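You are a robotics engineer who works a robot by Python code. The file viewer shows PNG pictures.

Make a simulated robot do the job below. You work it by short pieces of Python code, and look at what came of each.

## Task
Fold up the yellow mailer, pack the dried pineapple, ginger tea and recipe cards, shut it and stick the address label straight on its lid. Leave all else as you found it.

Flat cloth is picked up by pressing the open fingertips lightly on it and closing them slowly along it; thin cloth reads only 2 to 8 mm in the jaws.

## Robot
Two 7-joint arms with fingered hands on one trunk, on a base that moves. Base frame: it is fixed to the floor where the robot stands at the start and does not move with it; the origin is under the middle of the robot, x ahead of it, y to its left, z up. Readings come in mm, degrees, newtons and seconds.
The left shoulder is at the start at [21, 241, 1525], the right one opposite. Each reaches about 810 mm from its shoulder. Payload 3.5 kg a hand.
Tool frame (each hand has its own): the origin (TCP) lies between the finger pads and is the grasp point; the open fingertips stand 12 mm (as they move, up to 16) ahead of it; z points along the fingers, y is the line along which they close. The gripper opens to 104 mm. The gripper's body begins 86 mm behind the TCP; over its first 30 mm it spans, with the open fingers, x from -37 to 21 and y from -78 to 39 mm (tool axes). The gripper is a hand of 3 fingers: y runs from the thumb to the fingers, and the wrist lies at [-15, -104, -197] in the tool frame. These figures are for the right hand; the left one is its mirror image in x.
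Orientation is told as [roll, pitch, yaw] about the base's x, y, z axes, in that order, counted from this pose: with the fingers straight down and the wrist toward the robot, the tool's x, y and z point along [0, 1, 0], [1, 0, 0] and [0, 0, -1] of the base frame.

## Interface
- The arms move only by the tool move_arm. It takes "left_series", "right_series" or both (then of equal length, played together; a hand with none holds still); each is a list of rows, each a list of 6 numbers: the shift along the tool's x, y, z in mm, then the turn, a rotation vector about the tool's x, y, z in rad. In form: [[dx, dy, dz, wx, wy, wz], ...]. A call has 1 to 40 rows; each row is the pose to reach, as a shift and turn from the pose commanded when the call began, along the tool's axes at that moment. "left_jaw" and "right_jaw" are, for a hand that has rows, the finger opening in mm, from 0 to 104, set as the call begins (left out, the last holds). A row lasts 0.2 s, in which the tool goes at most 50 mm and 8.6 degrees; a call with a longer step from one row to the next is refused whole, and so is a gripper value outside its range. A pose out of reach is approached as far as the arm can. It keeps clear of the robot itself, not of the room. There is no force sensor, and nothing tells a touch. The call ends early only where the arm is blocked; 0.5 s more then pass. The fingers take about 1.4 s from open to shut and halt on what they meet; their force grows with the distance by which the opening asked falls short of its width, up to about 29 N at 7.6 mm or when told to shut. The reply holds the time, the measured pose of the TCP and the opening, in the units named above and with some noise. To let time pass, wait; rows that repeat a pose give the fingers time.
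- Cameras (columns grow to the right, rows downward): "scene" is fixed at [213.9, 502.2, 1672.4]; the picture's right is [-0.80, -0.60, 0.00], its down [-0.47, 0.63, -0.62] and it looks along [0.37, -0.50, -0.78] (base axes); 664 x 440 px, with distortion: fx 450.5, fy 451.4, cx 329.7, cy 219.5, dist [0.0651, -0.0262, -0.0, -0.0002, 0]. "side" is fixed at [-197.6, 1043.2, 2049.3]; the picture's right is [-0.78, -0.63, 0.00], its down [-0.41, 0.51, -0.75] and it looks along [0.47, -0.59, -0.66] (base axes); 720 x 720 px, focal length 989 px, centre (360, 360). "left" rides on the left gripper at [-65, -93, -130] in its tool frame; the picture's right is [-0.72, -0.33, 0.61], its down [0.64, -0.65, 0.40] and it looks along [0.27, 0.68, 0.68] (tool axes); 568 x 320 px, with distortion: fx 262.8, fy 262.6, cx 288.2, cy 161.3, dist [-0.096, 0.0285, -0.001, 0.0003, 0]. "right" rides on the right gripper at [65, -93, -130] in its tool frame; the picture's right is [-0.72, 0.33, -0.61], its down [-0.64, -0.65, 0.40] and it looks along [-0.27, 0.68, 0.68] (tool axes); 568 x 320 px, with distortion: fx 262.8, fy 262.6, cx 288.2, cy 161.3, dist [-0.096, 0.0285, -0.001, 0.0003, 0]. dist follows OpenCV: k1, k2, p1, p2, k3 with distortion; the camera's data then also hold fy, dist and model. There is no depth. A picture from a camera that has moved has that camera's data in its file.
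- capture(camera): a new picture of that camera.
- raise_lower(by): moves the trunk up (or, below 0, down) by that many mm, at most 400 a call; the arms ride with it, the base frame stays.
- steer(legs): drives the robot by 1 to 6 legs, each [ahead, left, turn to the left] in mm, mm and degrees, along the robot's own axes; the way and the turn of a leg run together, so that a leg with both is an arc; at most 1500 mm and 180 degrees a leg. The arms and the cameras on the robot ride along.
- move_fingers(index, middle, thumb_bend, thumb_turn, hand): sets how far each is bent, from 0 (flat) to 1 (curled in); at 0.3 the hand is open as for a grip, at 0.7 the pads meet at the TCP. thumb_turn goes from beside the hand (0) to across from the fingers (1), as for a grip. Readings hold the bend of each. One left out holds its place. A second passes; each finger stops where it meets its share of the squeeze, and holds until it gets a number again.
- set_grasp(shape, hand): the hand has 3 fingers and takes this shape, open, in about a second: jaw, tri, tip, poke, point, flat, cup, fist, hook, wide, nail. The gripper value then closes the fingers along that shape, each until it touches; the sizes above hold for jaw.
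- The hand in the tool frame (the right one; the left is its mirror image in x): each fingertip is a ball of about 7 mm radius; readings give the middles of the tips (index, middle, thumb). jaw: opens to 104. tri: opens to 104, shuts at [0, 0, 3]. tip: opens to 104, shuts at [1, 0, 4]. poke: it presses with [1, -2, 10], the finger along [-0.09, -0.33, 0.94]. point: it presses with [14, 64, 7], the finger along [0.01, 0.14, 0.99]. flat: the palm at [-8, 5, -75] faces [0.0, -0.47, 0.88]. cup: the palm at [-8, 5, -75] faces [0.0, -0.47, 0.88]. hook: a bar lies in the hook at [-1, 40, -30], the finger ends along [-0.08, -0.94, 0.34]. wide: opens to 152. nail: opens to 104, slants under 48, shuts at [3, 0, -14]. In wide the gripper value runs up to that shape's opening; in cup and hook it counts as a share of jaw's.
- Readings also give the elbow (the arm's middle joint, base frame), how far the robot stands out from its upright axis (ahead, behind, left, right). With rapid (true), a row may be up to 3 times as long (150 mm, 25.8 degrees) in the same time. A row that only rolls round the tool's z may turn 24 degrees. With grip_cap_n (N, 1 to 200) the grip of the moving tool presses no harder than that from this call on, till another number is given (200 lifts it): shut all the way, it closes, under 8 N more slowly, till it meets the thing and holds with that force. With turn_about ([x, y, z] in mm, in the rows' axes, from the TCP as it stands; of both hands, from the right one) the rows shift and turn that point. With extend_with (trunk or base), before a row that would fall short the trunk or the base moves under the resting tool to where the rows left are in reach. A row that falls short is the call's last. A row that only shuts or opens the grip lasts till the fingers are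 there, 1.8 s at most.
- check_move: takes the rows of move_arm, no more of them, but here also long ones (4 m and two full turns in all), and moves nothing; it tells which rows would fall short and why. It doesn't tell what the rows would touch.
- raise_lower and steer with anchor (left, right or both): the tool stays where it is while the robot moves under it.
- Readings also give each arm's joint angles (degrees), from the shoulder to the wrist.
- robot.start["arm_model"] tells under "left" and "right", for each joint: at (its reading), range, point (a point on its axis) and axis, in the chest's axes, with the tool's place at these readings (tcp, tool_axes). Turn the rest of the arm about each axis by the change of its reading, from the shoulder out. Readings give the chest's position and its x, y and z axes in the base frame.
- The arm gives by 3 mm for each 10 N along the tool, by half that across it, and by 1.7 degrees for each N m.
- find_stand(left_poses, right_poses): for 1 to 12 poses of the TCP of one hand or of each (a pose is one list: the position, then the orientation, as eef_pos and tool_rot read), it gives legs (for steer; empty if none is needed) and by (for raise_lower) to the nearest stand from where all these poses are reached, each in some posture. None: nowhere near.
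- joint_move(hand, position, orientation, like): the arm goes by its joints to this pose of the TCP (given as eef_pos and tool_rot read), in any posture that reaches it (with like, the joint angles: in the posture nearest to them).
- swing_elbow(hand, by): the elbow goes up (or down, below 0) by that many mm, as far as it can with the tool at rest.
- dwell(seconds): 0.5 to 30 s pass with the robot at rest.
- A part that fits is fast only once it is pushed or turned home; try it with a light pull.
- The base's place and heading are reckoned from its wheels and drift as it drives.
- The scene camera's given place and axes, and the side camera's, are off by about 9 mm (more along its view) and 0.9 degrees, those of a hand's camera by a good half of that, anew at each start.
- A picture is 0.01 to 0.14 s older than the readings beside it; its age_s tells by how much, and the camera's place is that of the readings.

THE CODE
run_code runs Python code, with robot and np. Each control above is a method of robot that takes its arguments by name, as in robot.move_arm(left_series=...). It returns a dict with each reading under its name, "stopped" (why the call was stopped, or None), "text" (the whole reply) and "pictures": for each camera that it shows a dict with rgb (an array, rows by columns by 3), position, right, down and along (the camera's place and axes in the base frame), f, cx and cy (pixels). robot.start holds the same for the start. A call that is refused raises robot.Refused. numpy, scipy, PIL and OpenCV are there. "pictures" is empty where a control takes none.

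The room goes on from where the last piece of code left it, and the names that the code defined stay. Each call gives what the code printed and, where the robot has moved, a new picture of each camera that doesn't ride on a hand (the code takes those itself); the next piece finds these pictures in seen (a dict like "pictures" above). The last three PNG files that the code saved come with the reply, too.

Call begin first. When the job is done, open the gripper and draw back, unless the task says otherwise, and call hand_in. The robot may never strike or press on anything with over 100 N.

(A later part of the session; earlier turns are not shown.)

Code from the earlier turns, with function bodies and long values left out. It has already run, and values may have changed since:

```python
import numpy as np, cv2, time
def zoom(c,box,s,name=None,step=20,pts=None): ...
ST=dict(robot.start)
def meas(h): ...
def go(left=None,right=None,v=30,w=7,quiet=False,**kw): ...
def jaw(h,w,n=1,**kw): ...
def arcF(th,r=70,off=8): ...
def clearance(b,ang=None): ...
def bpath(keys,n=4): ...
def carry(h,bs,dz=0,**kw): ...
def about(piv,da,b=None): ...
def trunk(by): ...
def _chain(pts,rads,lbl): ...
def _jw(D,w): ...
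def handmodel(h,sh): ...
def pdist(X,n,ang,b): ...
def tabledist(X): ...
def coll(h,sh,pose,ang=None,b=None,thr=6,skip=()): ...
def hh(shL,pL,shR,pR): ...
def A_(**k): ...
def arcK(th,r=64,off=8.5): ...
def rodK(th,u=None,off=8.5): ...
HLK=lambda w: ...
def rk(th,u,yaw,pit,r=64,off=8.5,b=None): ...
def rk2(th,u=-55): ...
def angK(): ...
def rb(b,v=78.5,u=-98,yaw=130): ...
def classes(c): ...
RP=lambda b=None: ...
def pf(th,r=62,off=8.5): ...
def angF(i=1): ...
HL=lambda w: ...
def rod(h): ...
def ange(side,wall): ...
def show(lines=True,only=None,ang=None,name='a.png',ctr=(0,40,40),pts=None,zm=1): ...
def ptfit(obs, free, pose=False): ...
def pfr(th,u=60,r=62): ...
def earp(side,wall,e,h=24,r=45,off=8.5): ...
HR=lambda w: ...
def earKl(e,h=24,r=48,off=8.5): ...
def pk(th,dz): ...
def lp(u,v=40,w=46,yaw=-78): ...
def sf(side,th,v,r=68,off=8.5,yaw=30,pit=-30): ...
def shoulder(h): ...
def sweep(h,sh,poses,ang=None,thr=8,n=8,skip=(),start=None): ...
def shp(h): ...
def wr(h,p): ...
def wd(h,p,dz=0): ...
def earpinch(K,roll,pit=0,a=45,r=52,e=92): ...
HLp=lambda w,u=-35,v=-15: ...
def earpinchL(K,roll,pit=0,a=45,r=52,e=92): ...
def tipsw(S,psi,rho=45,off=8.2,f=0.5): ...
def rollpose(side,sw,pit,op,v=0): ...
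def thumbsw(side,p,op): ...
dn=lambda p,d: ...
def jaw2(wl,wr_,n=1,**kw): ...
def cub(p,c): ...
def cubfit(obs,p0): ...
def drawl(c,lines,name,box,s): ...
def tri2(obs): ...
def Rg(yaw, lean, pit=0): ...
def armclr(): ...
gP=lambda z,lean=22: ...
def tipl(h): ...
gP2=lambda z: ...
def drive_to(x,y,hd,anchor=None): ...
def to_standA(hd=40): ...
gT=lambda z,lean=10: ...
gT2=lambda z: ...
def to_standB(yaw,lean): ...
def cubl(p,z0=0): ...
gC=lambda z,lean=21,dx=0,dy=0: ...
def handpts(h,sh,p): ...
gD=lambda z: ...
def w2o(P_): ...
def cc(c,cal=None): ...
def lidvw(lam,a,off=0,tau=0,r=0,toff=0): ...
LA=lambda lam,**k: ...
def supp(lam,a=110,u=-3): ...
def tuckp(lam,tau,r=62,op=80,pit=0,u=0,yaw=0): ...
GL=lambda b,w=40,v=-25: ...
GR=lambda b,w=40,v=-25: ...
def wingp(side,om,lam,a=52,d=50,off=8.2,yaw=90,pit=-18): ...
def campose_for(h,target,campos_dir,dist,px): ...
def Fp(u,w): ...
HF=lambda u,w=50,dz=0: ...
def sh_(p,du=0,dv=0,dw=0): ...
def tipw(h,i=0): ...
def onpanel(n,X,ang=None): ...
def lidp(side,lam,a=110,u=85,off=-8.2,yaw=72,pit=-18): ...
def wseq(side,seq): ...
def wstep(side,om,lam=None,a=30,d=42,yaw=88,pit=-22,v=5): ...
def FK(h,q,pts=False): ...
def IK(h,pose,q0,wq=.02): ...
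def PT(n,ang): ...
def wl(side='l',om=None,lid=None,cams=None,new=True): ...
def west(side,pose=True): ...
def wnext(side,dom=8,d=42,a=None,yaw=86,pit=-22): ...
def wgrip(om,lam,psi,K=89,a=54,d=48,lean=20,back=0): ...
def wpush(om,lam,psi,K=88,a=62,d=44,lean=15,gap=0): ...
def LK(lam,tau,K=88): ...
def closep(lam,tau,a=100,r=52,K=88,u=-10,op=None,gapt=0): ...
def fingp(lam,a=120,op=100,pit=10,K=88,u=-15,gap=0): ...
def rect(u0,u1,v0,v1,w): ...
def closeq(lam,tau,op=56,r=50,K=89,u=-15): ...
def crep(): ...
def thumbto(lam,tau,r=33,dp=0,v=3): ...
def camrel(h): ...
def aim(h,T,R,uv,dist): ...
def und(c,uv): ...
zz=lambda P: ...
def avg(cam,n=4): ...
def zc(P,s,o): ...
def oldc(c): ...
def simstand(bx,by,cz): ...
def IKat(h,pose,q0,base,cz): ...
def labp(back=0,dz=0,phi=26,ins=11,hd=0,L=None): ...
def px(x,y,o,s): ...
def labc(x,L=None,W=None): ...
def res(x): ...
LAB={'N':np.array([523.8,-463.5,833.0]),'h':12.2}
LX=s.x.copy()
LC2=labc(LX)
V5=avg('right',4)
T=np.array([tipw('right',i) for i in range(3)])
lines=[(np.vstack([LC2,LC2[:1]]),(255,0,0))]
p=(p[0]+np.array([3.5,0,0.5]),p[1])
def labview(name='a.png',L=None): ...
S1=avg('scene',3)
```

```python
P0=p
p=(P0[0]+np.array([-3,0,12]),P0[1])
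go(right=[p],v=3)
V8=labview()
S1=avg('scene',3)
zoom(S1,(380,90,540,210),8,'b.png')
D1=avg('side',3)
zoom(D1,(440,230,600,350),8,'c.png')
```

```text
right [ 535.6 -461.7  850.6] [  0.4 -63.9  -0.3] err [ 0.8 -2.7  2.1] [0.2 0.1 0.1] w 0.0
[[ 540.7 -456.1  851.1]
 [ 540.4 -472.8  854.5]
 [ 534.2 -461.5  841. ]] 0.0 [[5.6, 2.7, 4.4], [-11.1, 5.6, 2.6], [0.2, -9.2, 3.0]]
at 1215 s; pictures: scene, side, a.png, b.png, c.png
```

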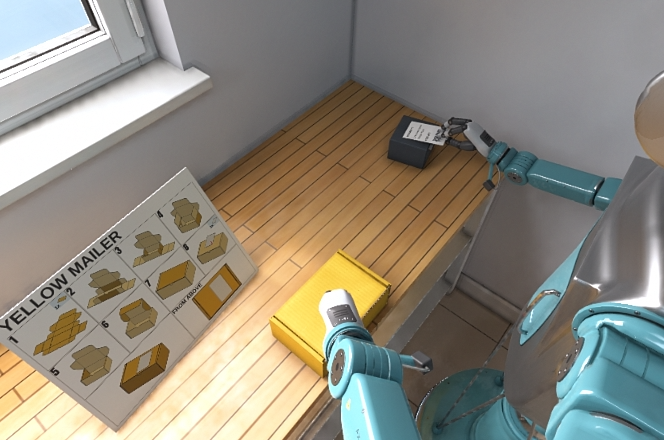

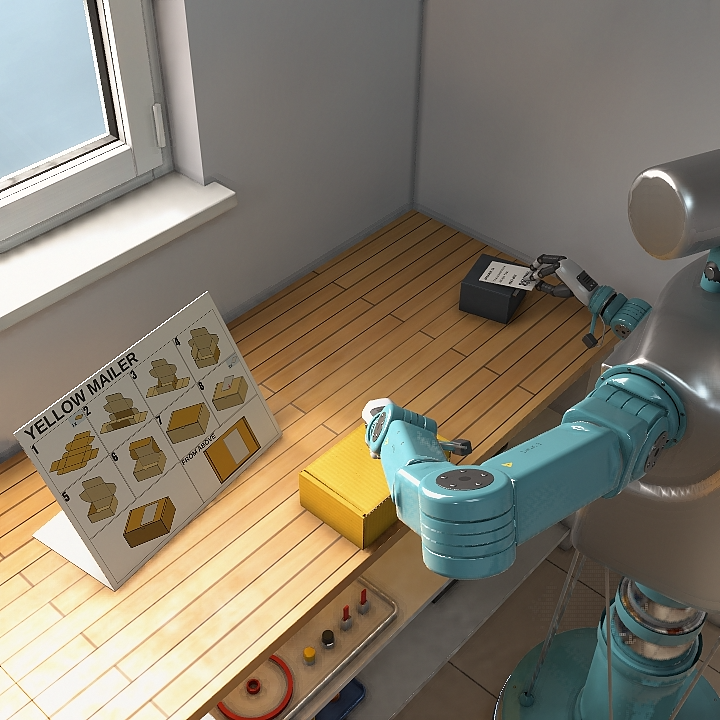

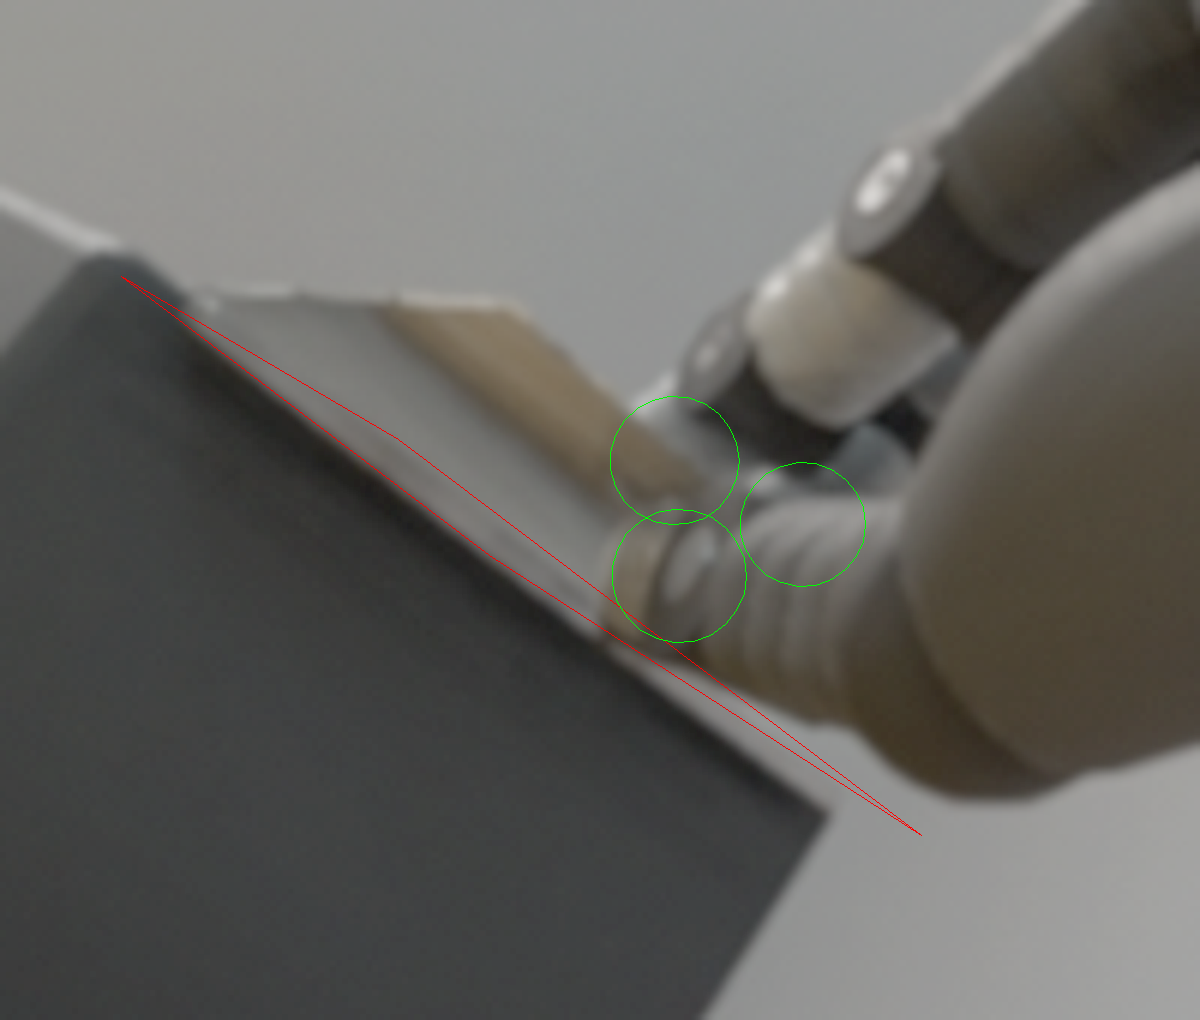

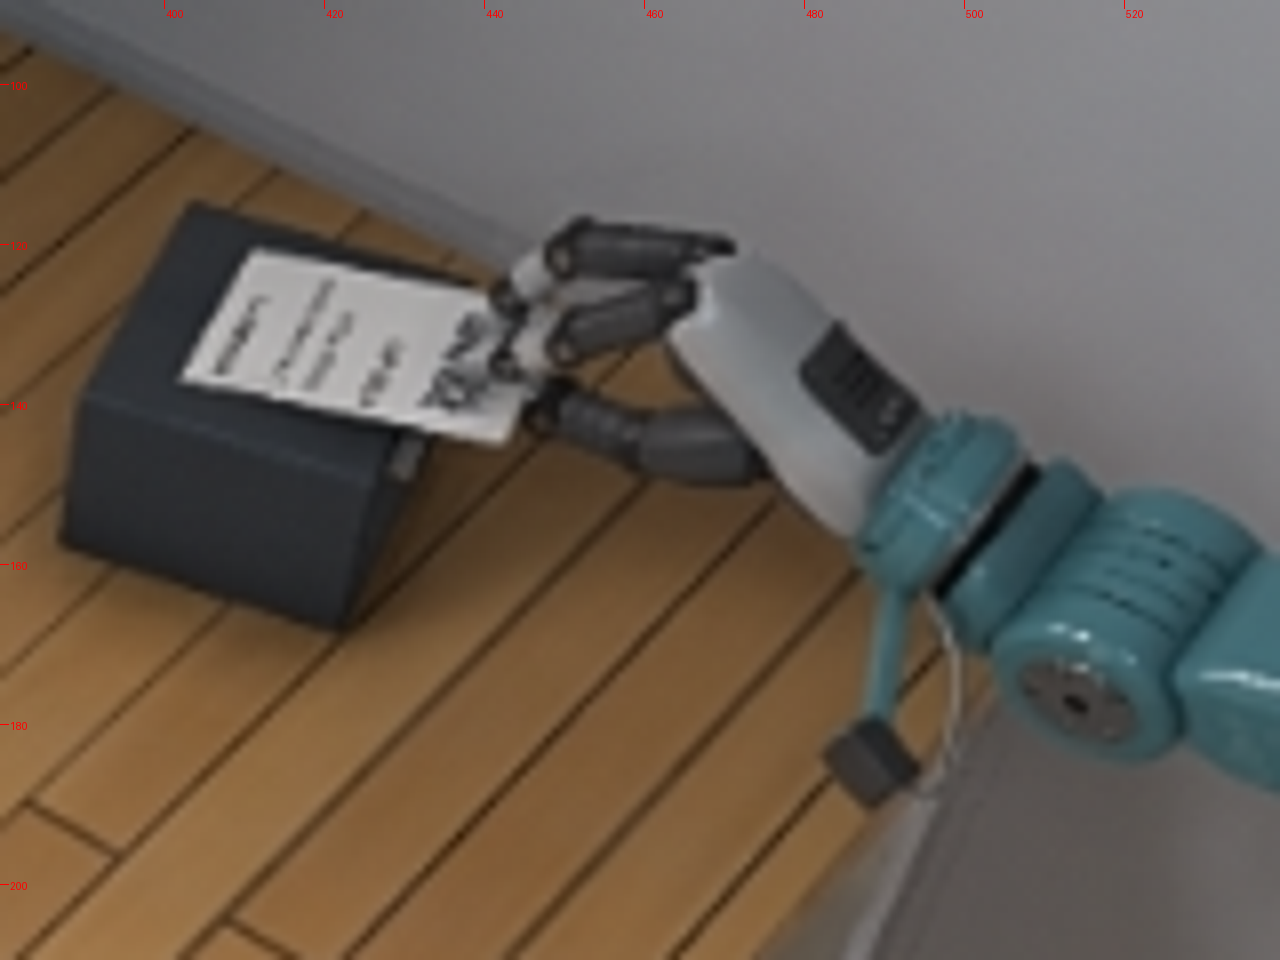

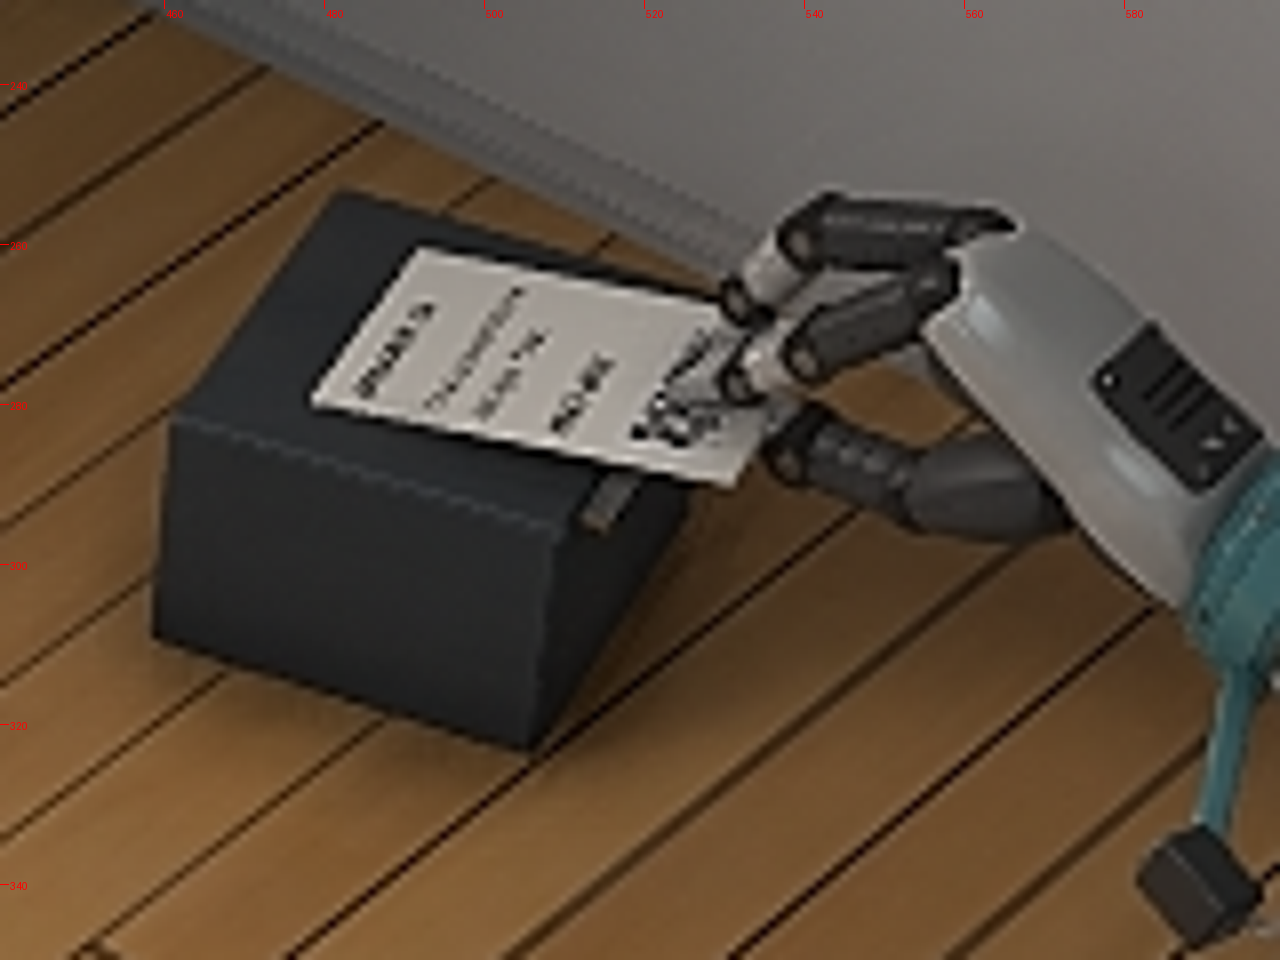

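```python
p=(P0[0]+np.array([-3,0,45]),P0[1])
go(right=[p],v=5)
V8=avg('right',3); zoom(V8,(100,110,360,320),5,'a.png')
print(ST['right_fingertips'])
S1=avg('scene',3)
zoom(S1,(380,80,540,200),8,'b.png')
D1=avg('side',3)
zoom(D1,(440,220,600,340),8,'c.png')
```

```text
right [ 535.2 -460.4  881.3] [  0.3 -63.9  -0.2] err [ 0.4 -1.4 -0.2] [0.1 0.1 0.1] w 0.0
[[5.7, 2.3, 3.8], [-11.1, 5.6, 2.6], [-0.3, -7.5, 2.2]]
at 1220 s; pictures: scene, side, a.png, b.png, c.png
```

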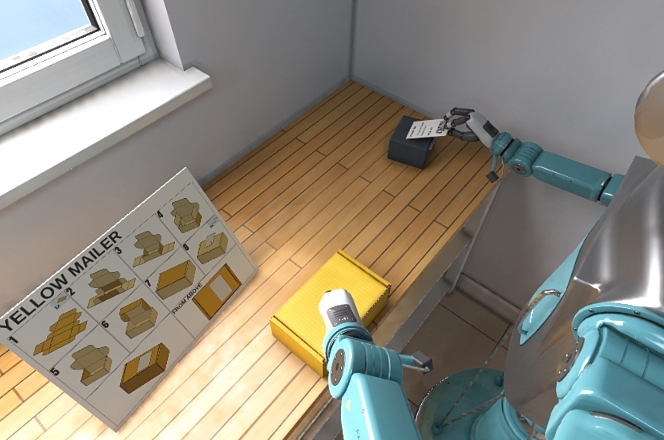

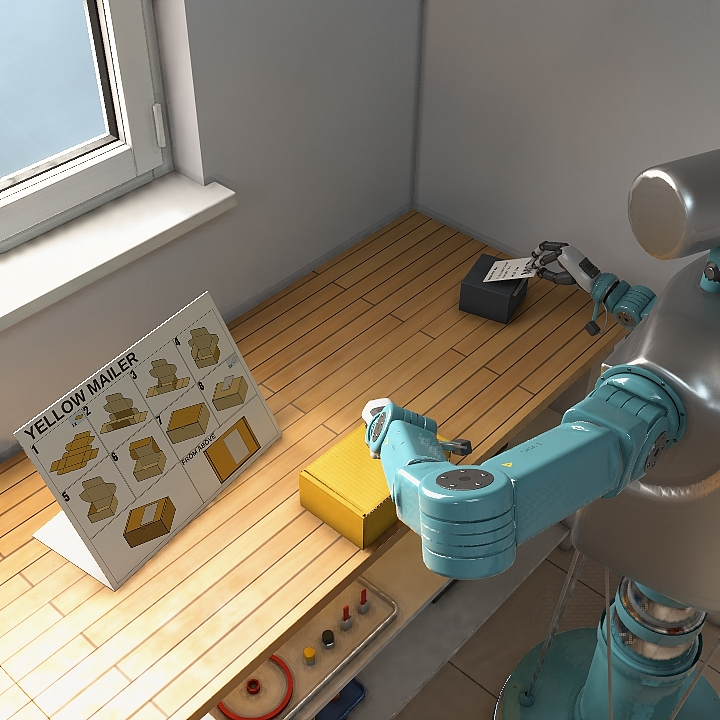

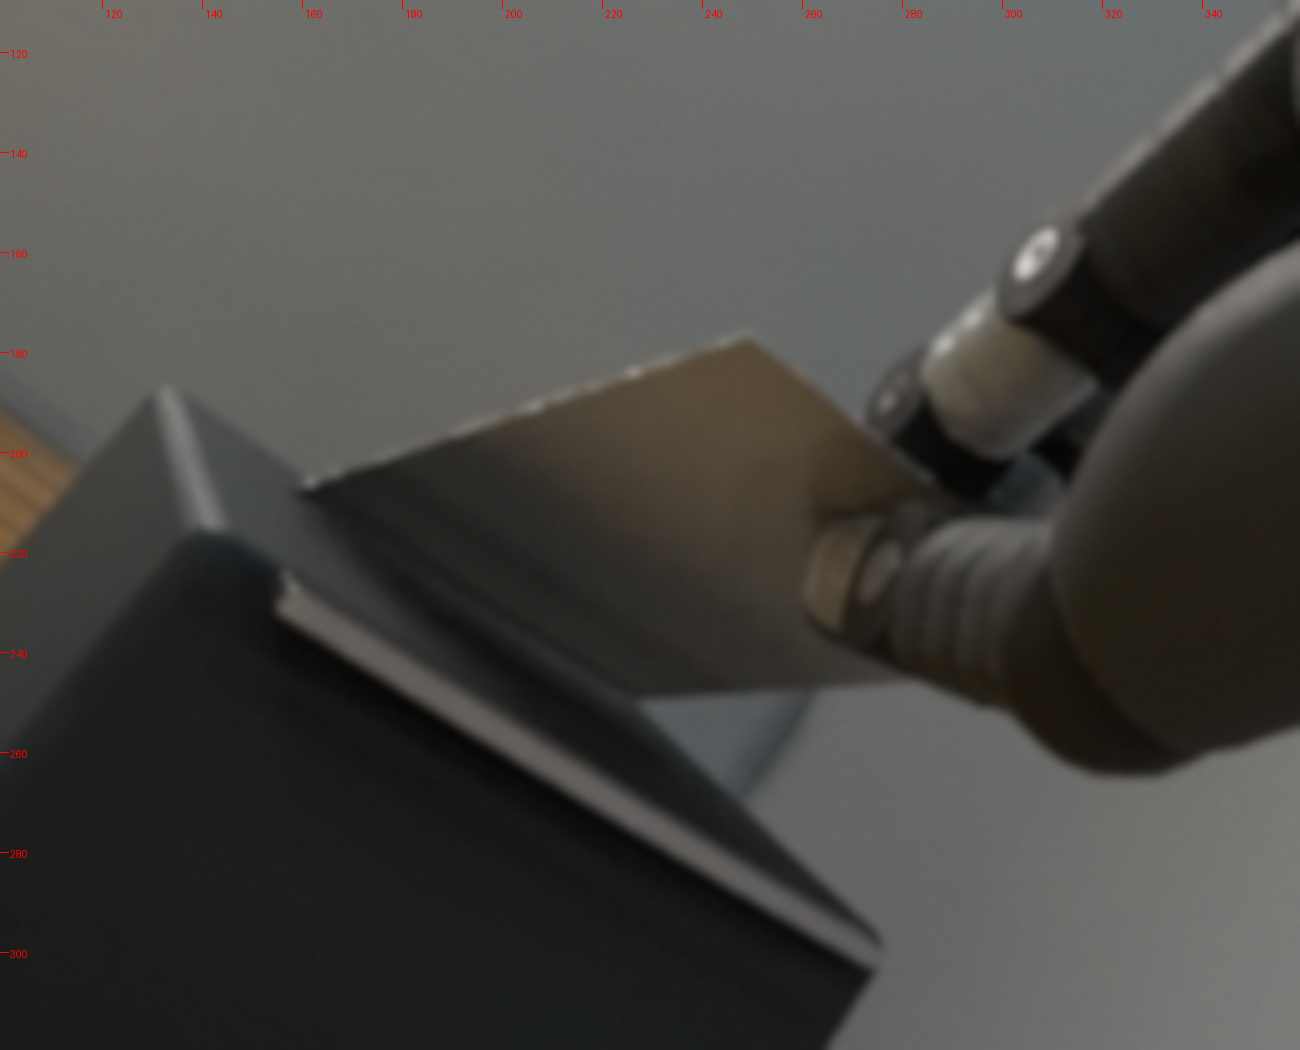

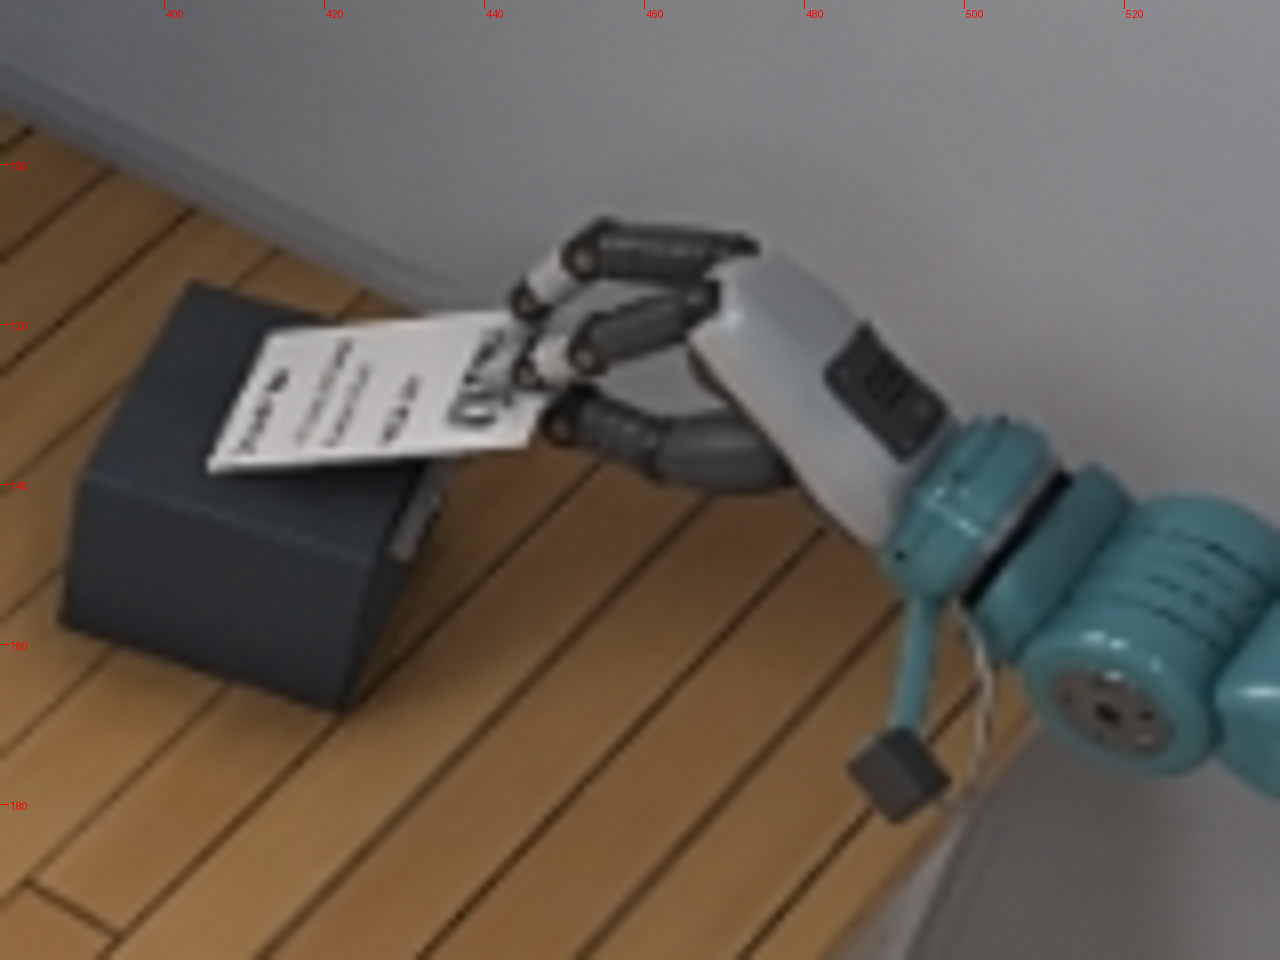

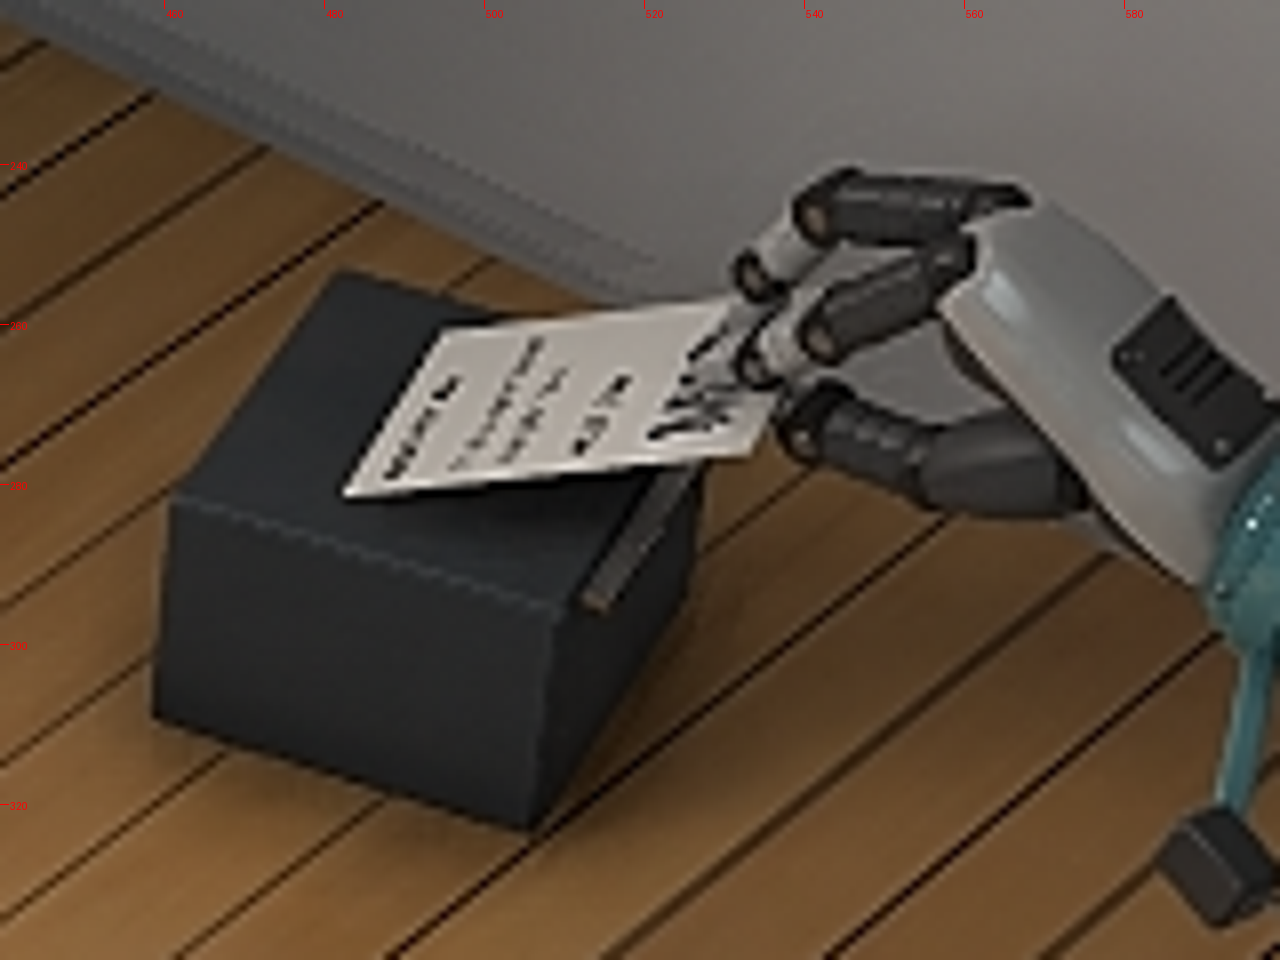

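```python
p=(P0[0]+np.array([-3,0,70]),P0[1])
go(right=[p],v=5,grip_cap_n=10)
V8=avg('right',3); zoom(V8,(100,110,360,320),5,'a.png')
print(ST['right_fingertips'])
S1=avg('scene',3)
zoom(S1,(380,70,540,190),8,'b.png')
D1=avg('side',3)
zoom(D1,(440,210,600,330),8,'c.png')
```

```text
right [ 534.3 -460.6  907.8] [  0.3 -63.9  -0.2] err [-0.5 -1.6  1.3] [0.1 0.1 0.1] w 0.3
[[5.8, 4.9, 4.0], [-11.4, 4.4, 2.9], [1.4, -6.5, 2.3]]
at 1226 s; pictures: scene, side, a.png, b.png, c.png
```

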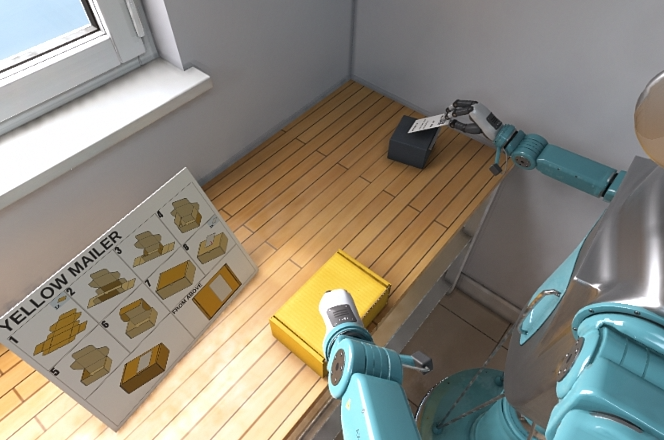

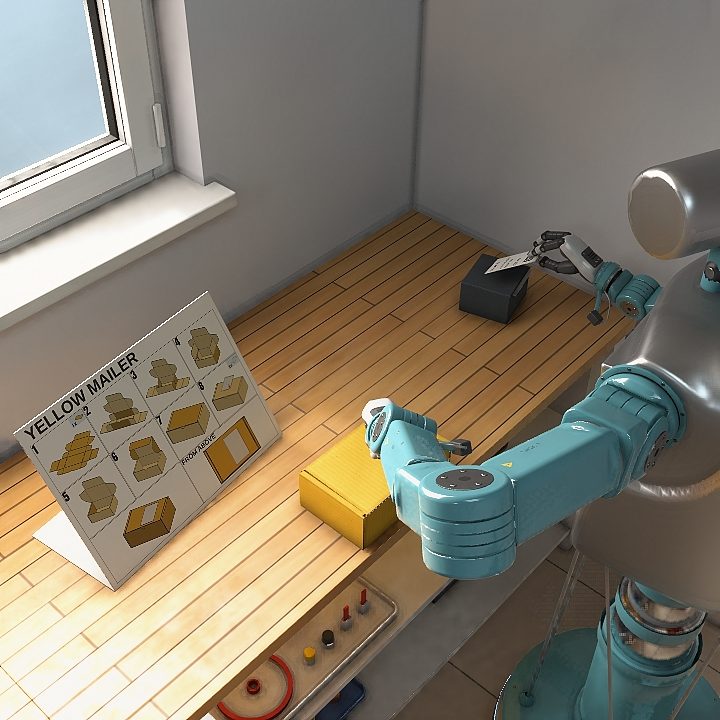

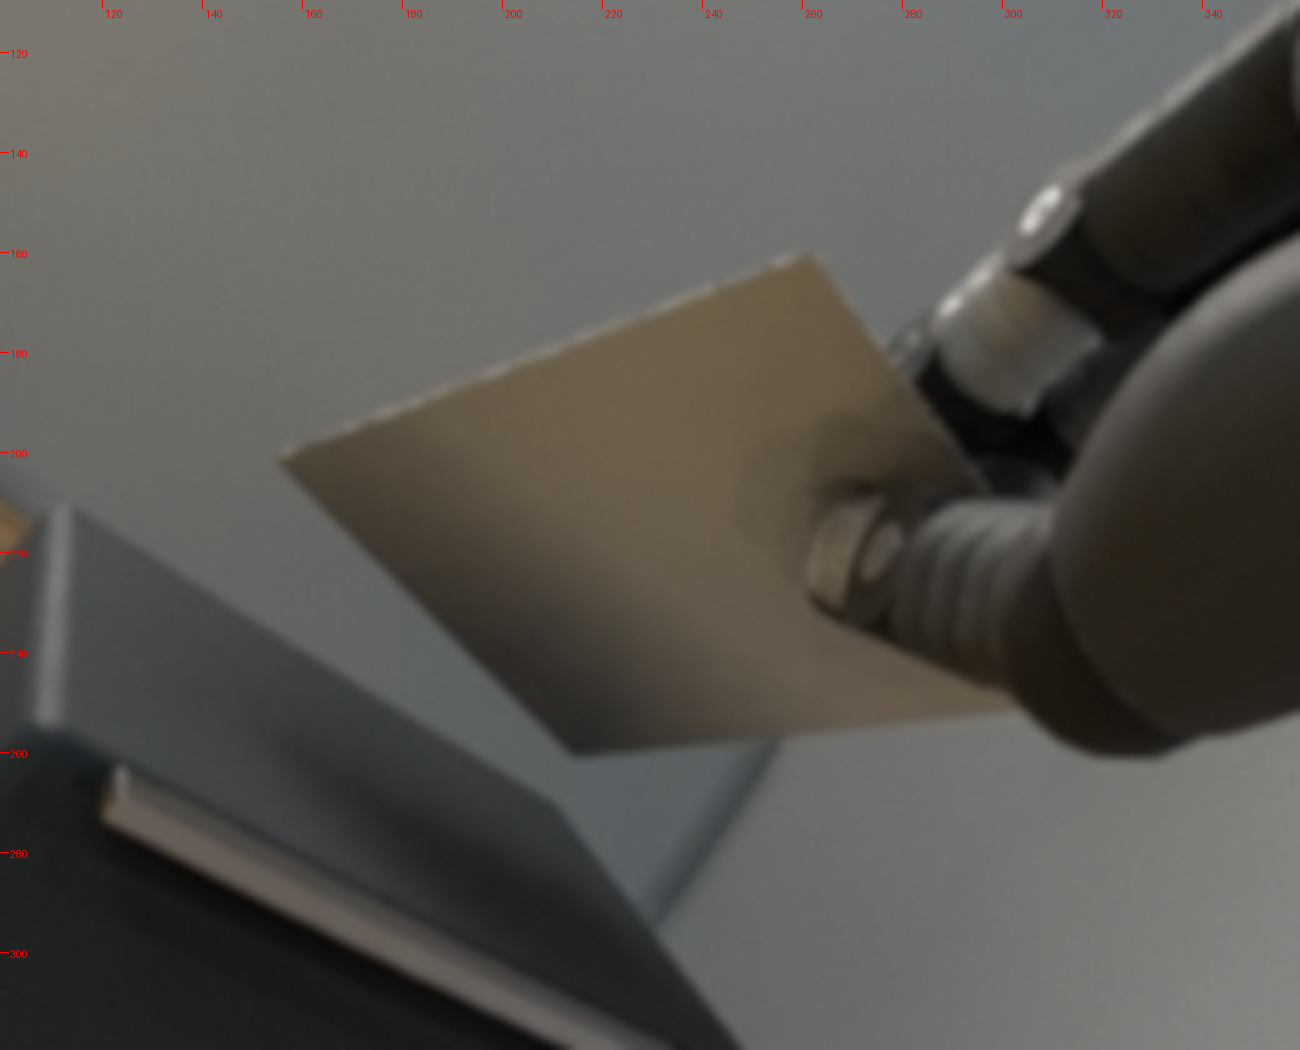

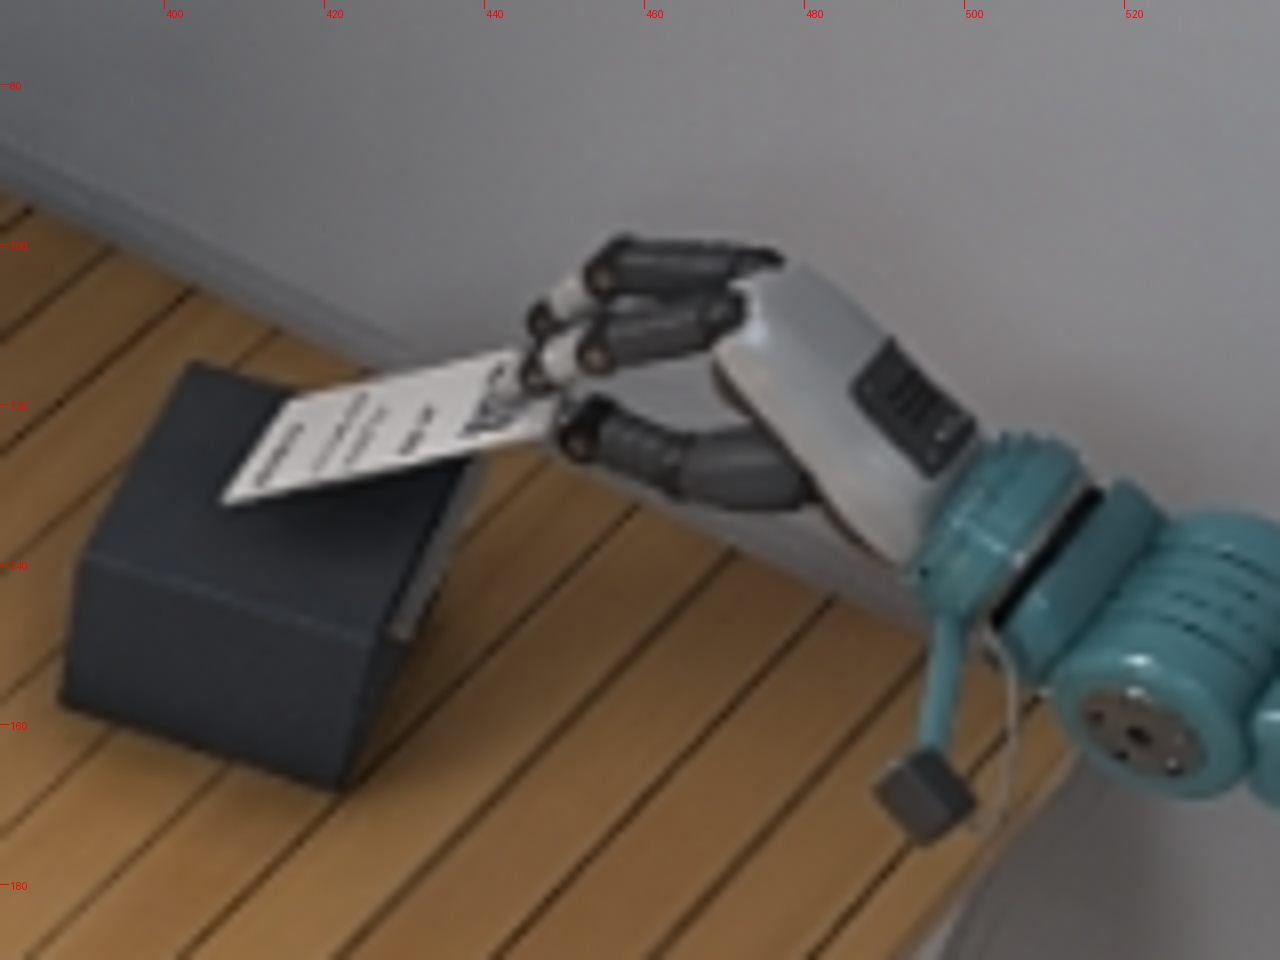

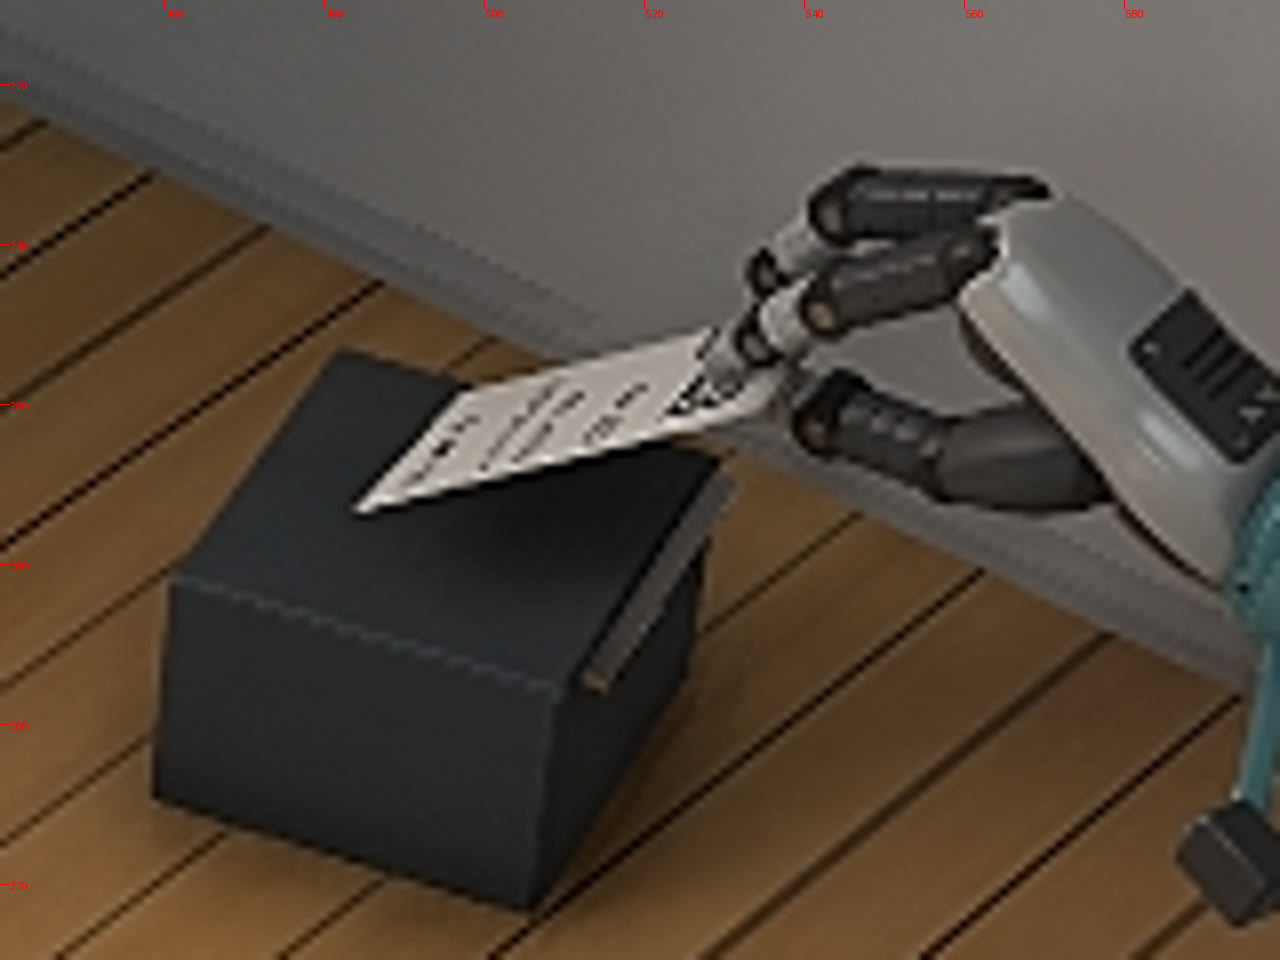

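```python
p=(P0[0]+np.array([-15,15,110]),P0[1])
go(right=[p],v=8)
print(armclr(),ST['right_fingertips'])
V9=avg('right',4); zoom(V9,(130,130,330,290),6,'a.png',step=10)
M9=meas('right')
S1=avg('scene',4)
zoom(S1,(390,70,510,160),10,'b.png',step=10)
D1=avg('side',4)
zoom(D1,(460,210,580,300),10,'c.png',step=10)
```

```text
right [ 523.  -445.8  949. ] [  0.3 -63.9  -0.2] err [ 0.2 -1.8  2.5] [0.1 0.1 0.1] w 0.1
{'elbow': [23.0, -437.0, 949.0], 'disp': 211, 'box': 503, 'wall': 142} [[5.8, 4.3, 3.7], [-10.0, 3.5, 2.0], [1.3, -5.9, 3.2]]
at 1231 s; pictures: scene, side, a.png, b.png, c.png
```

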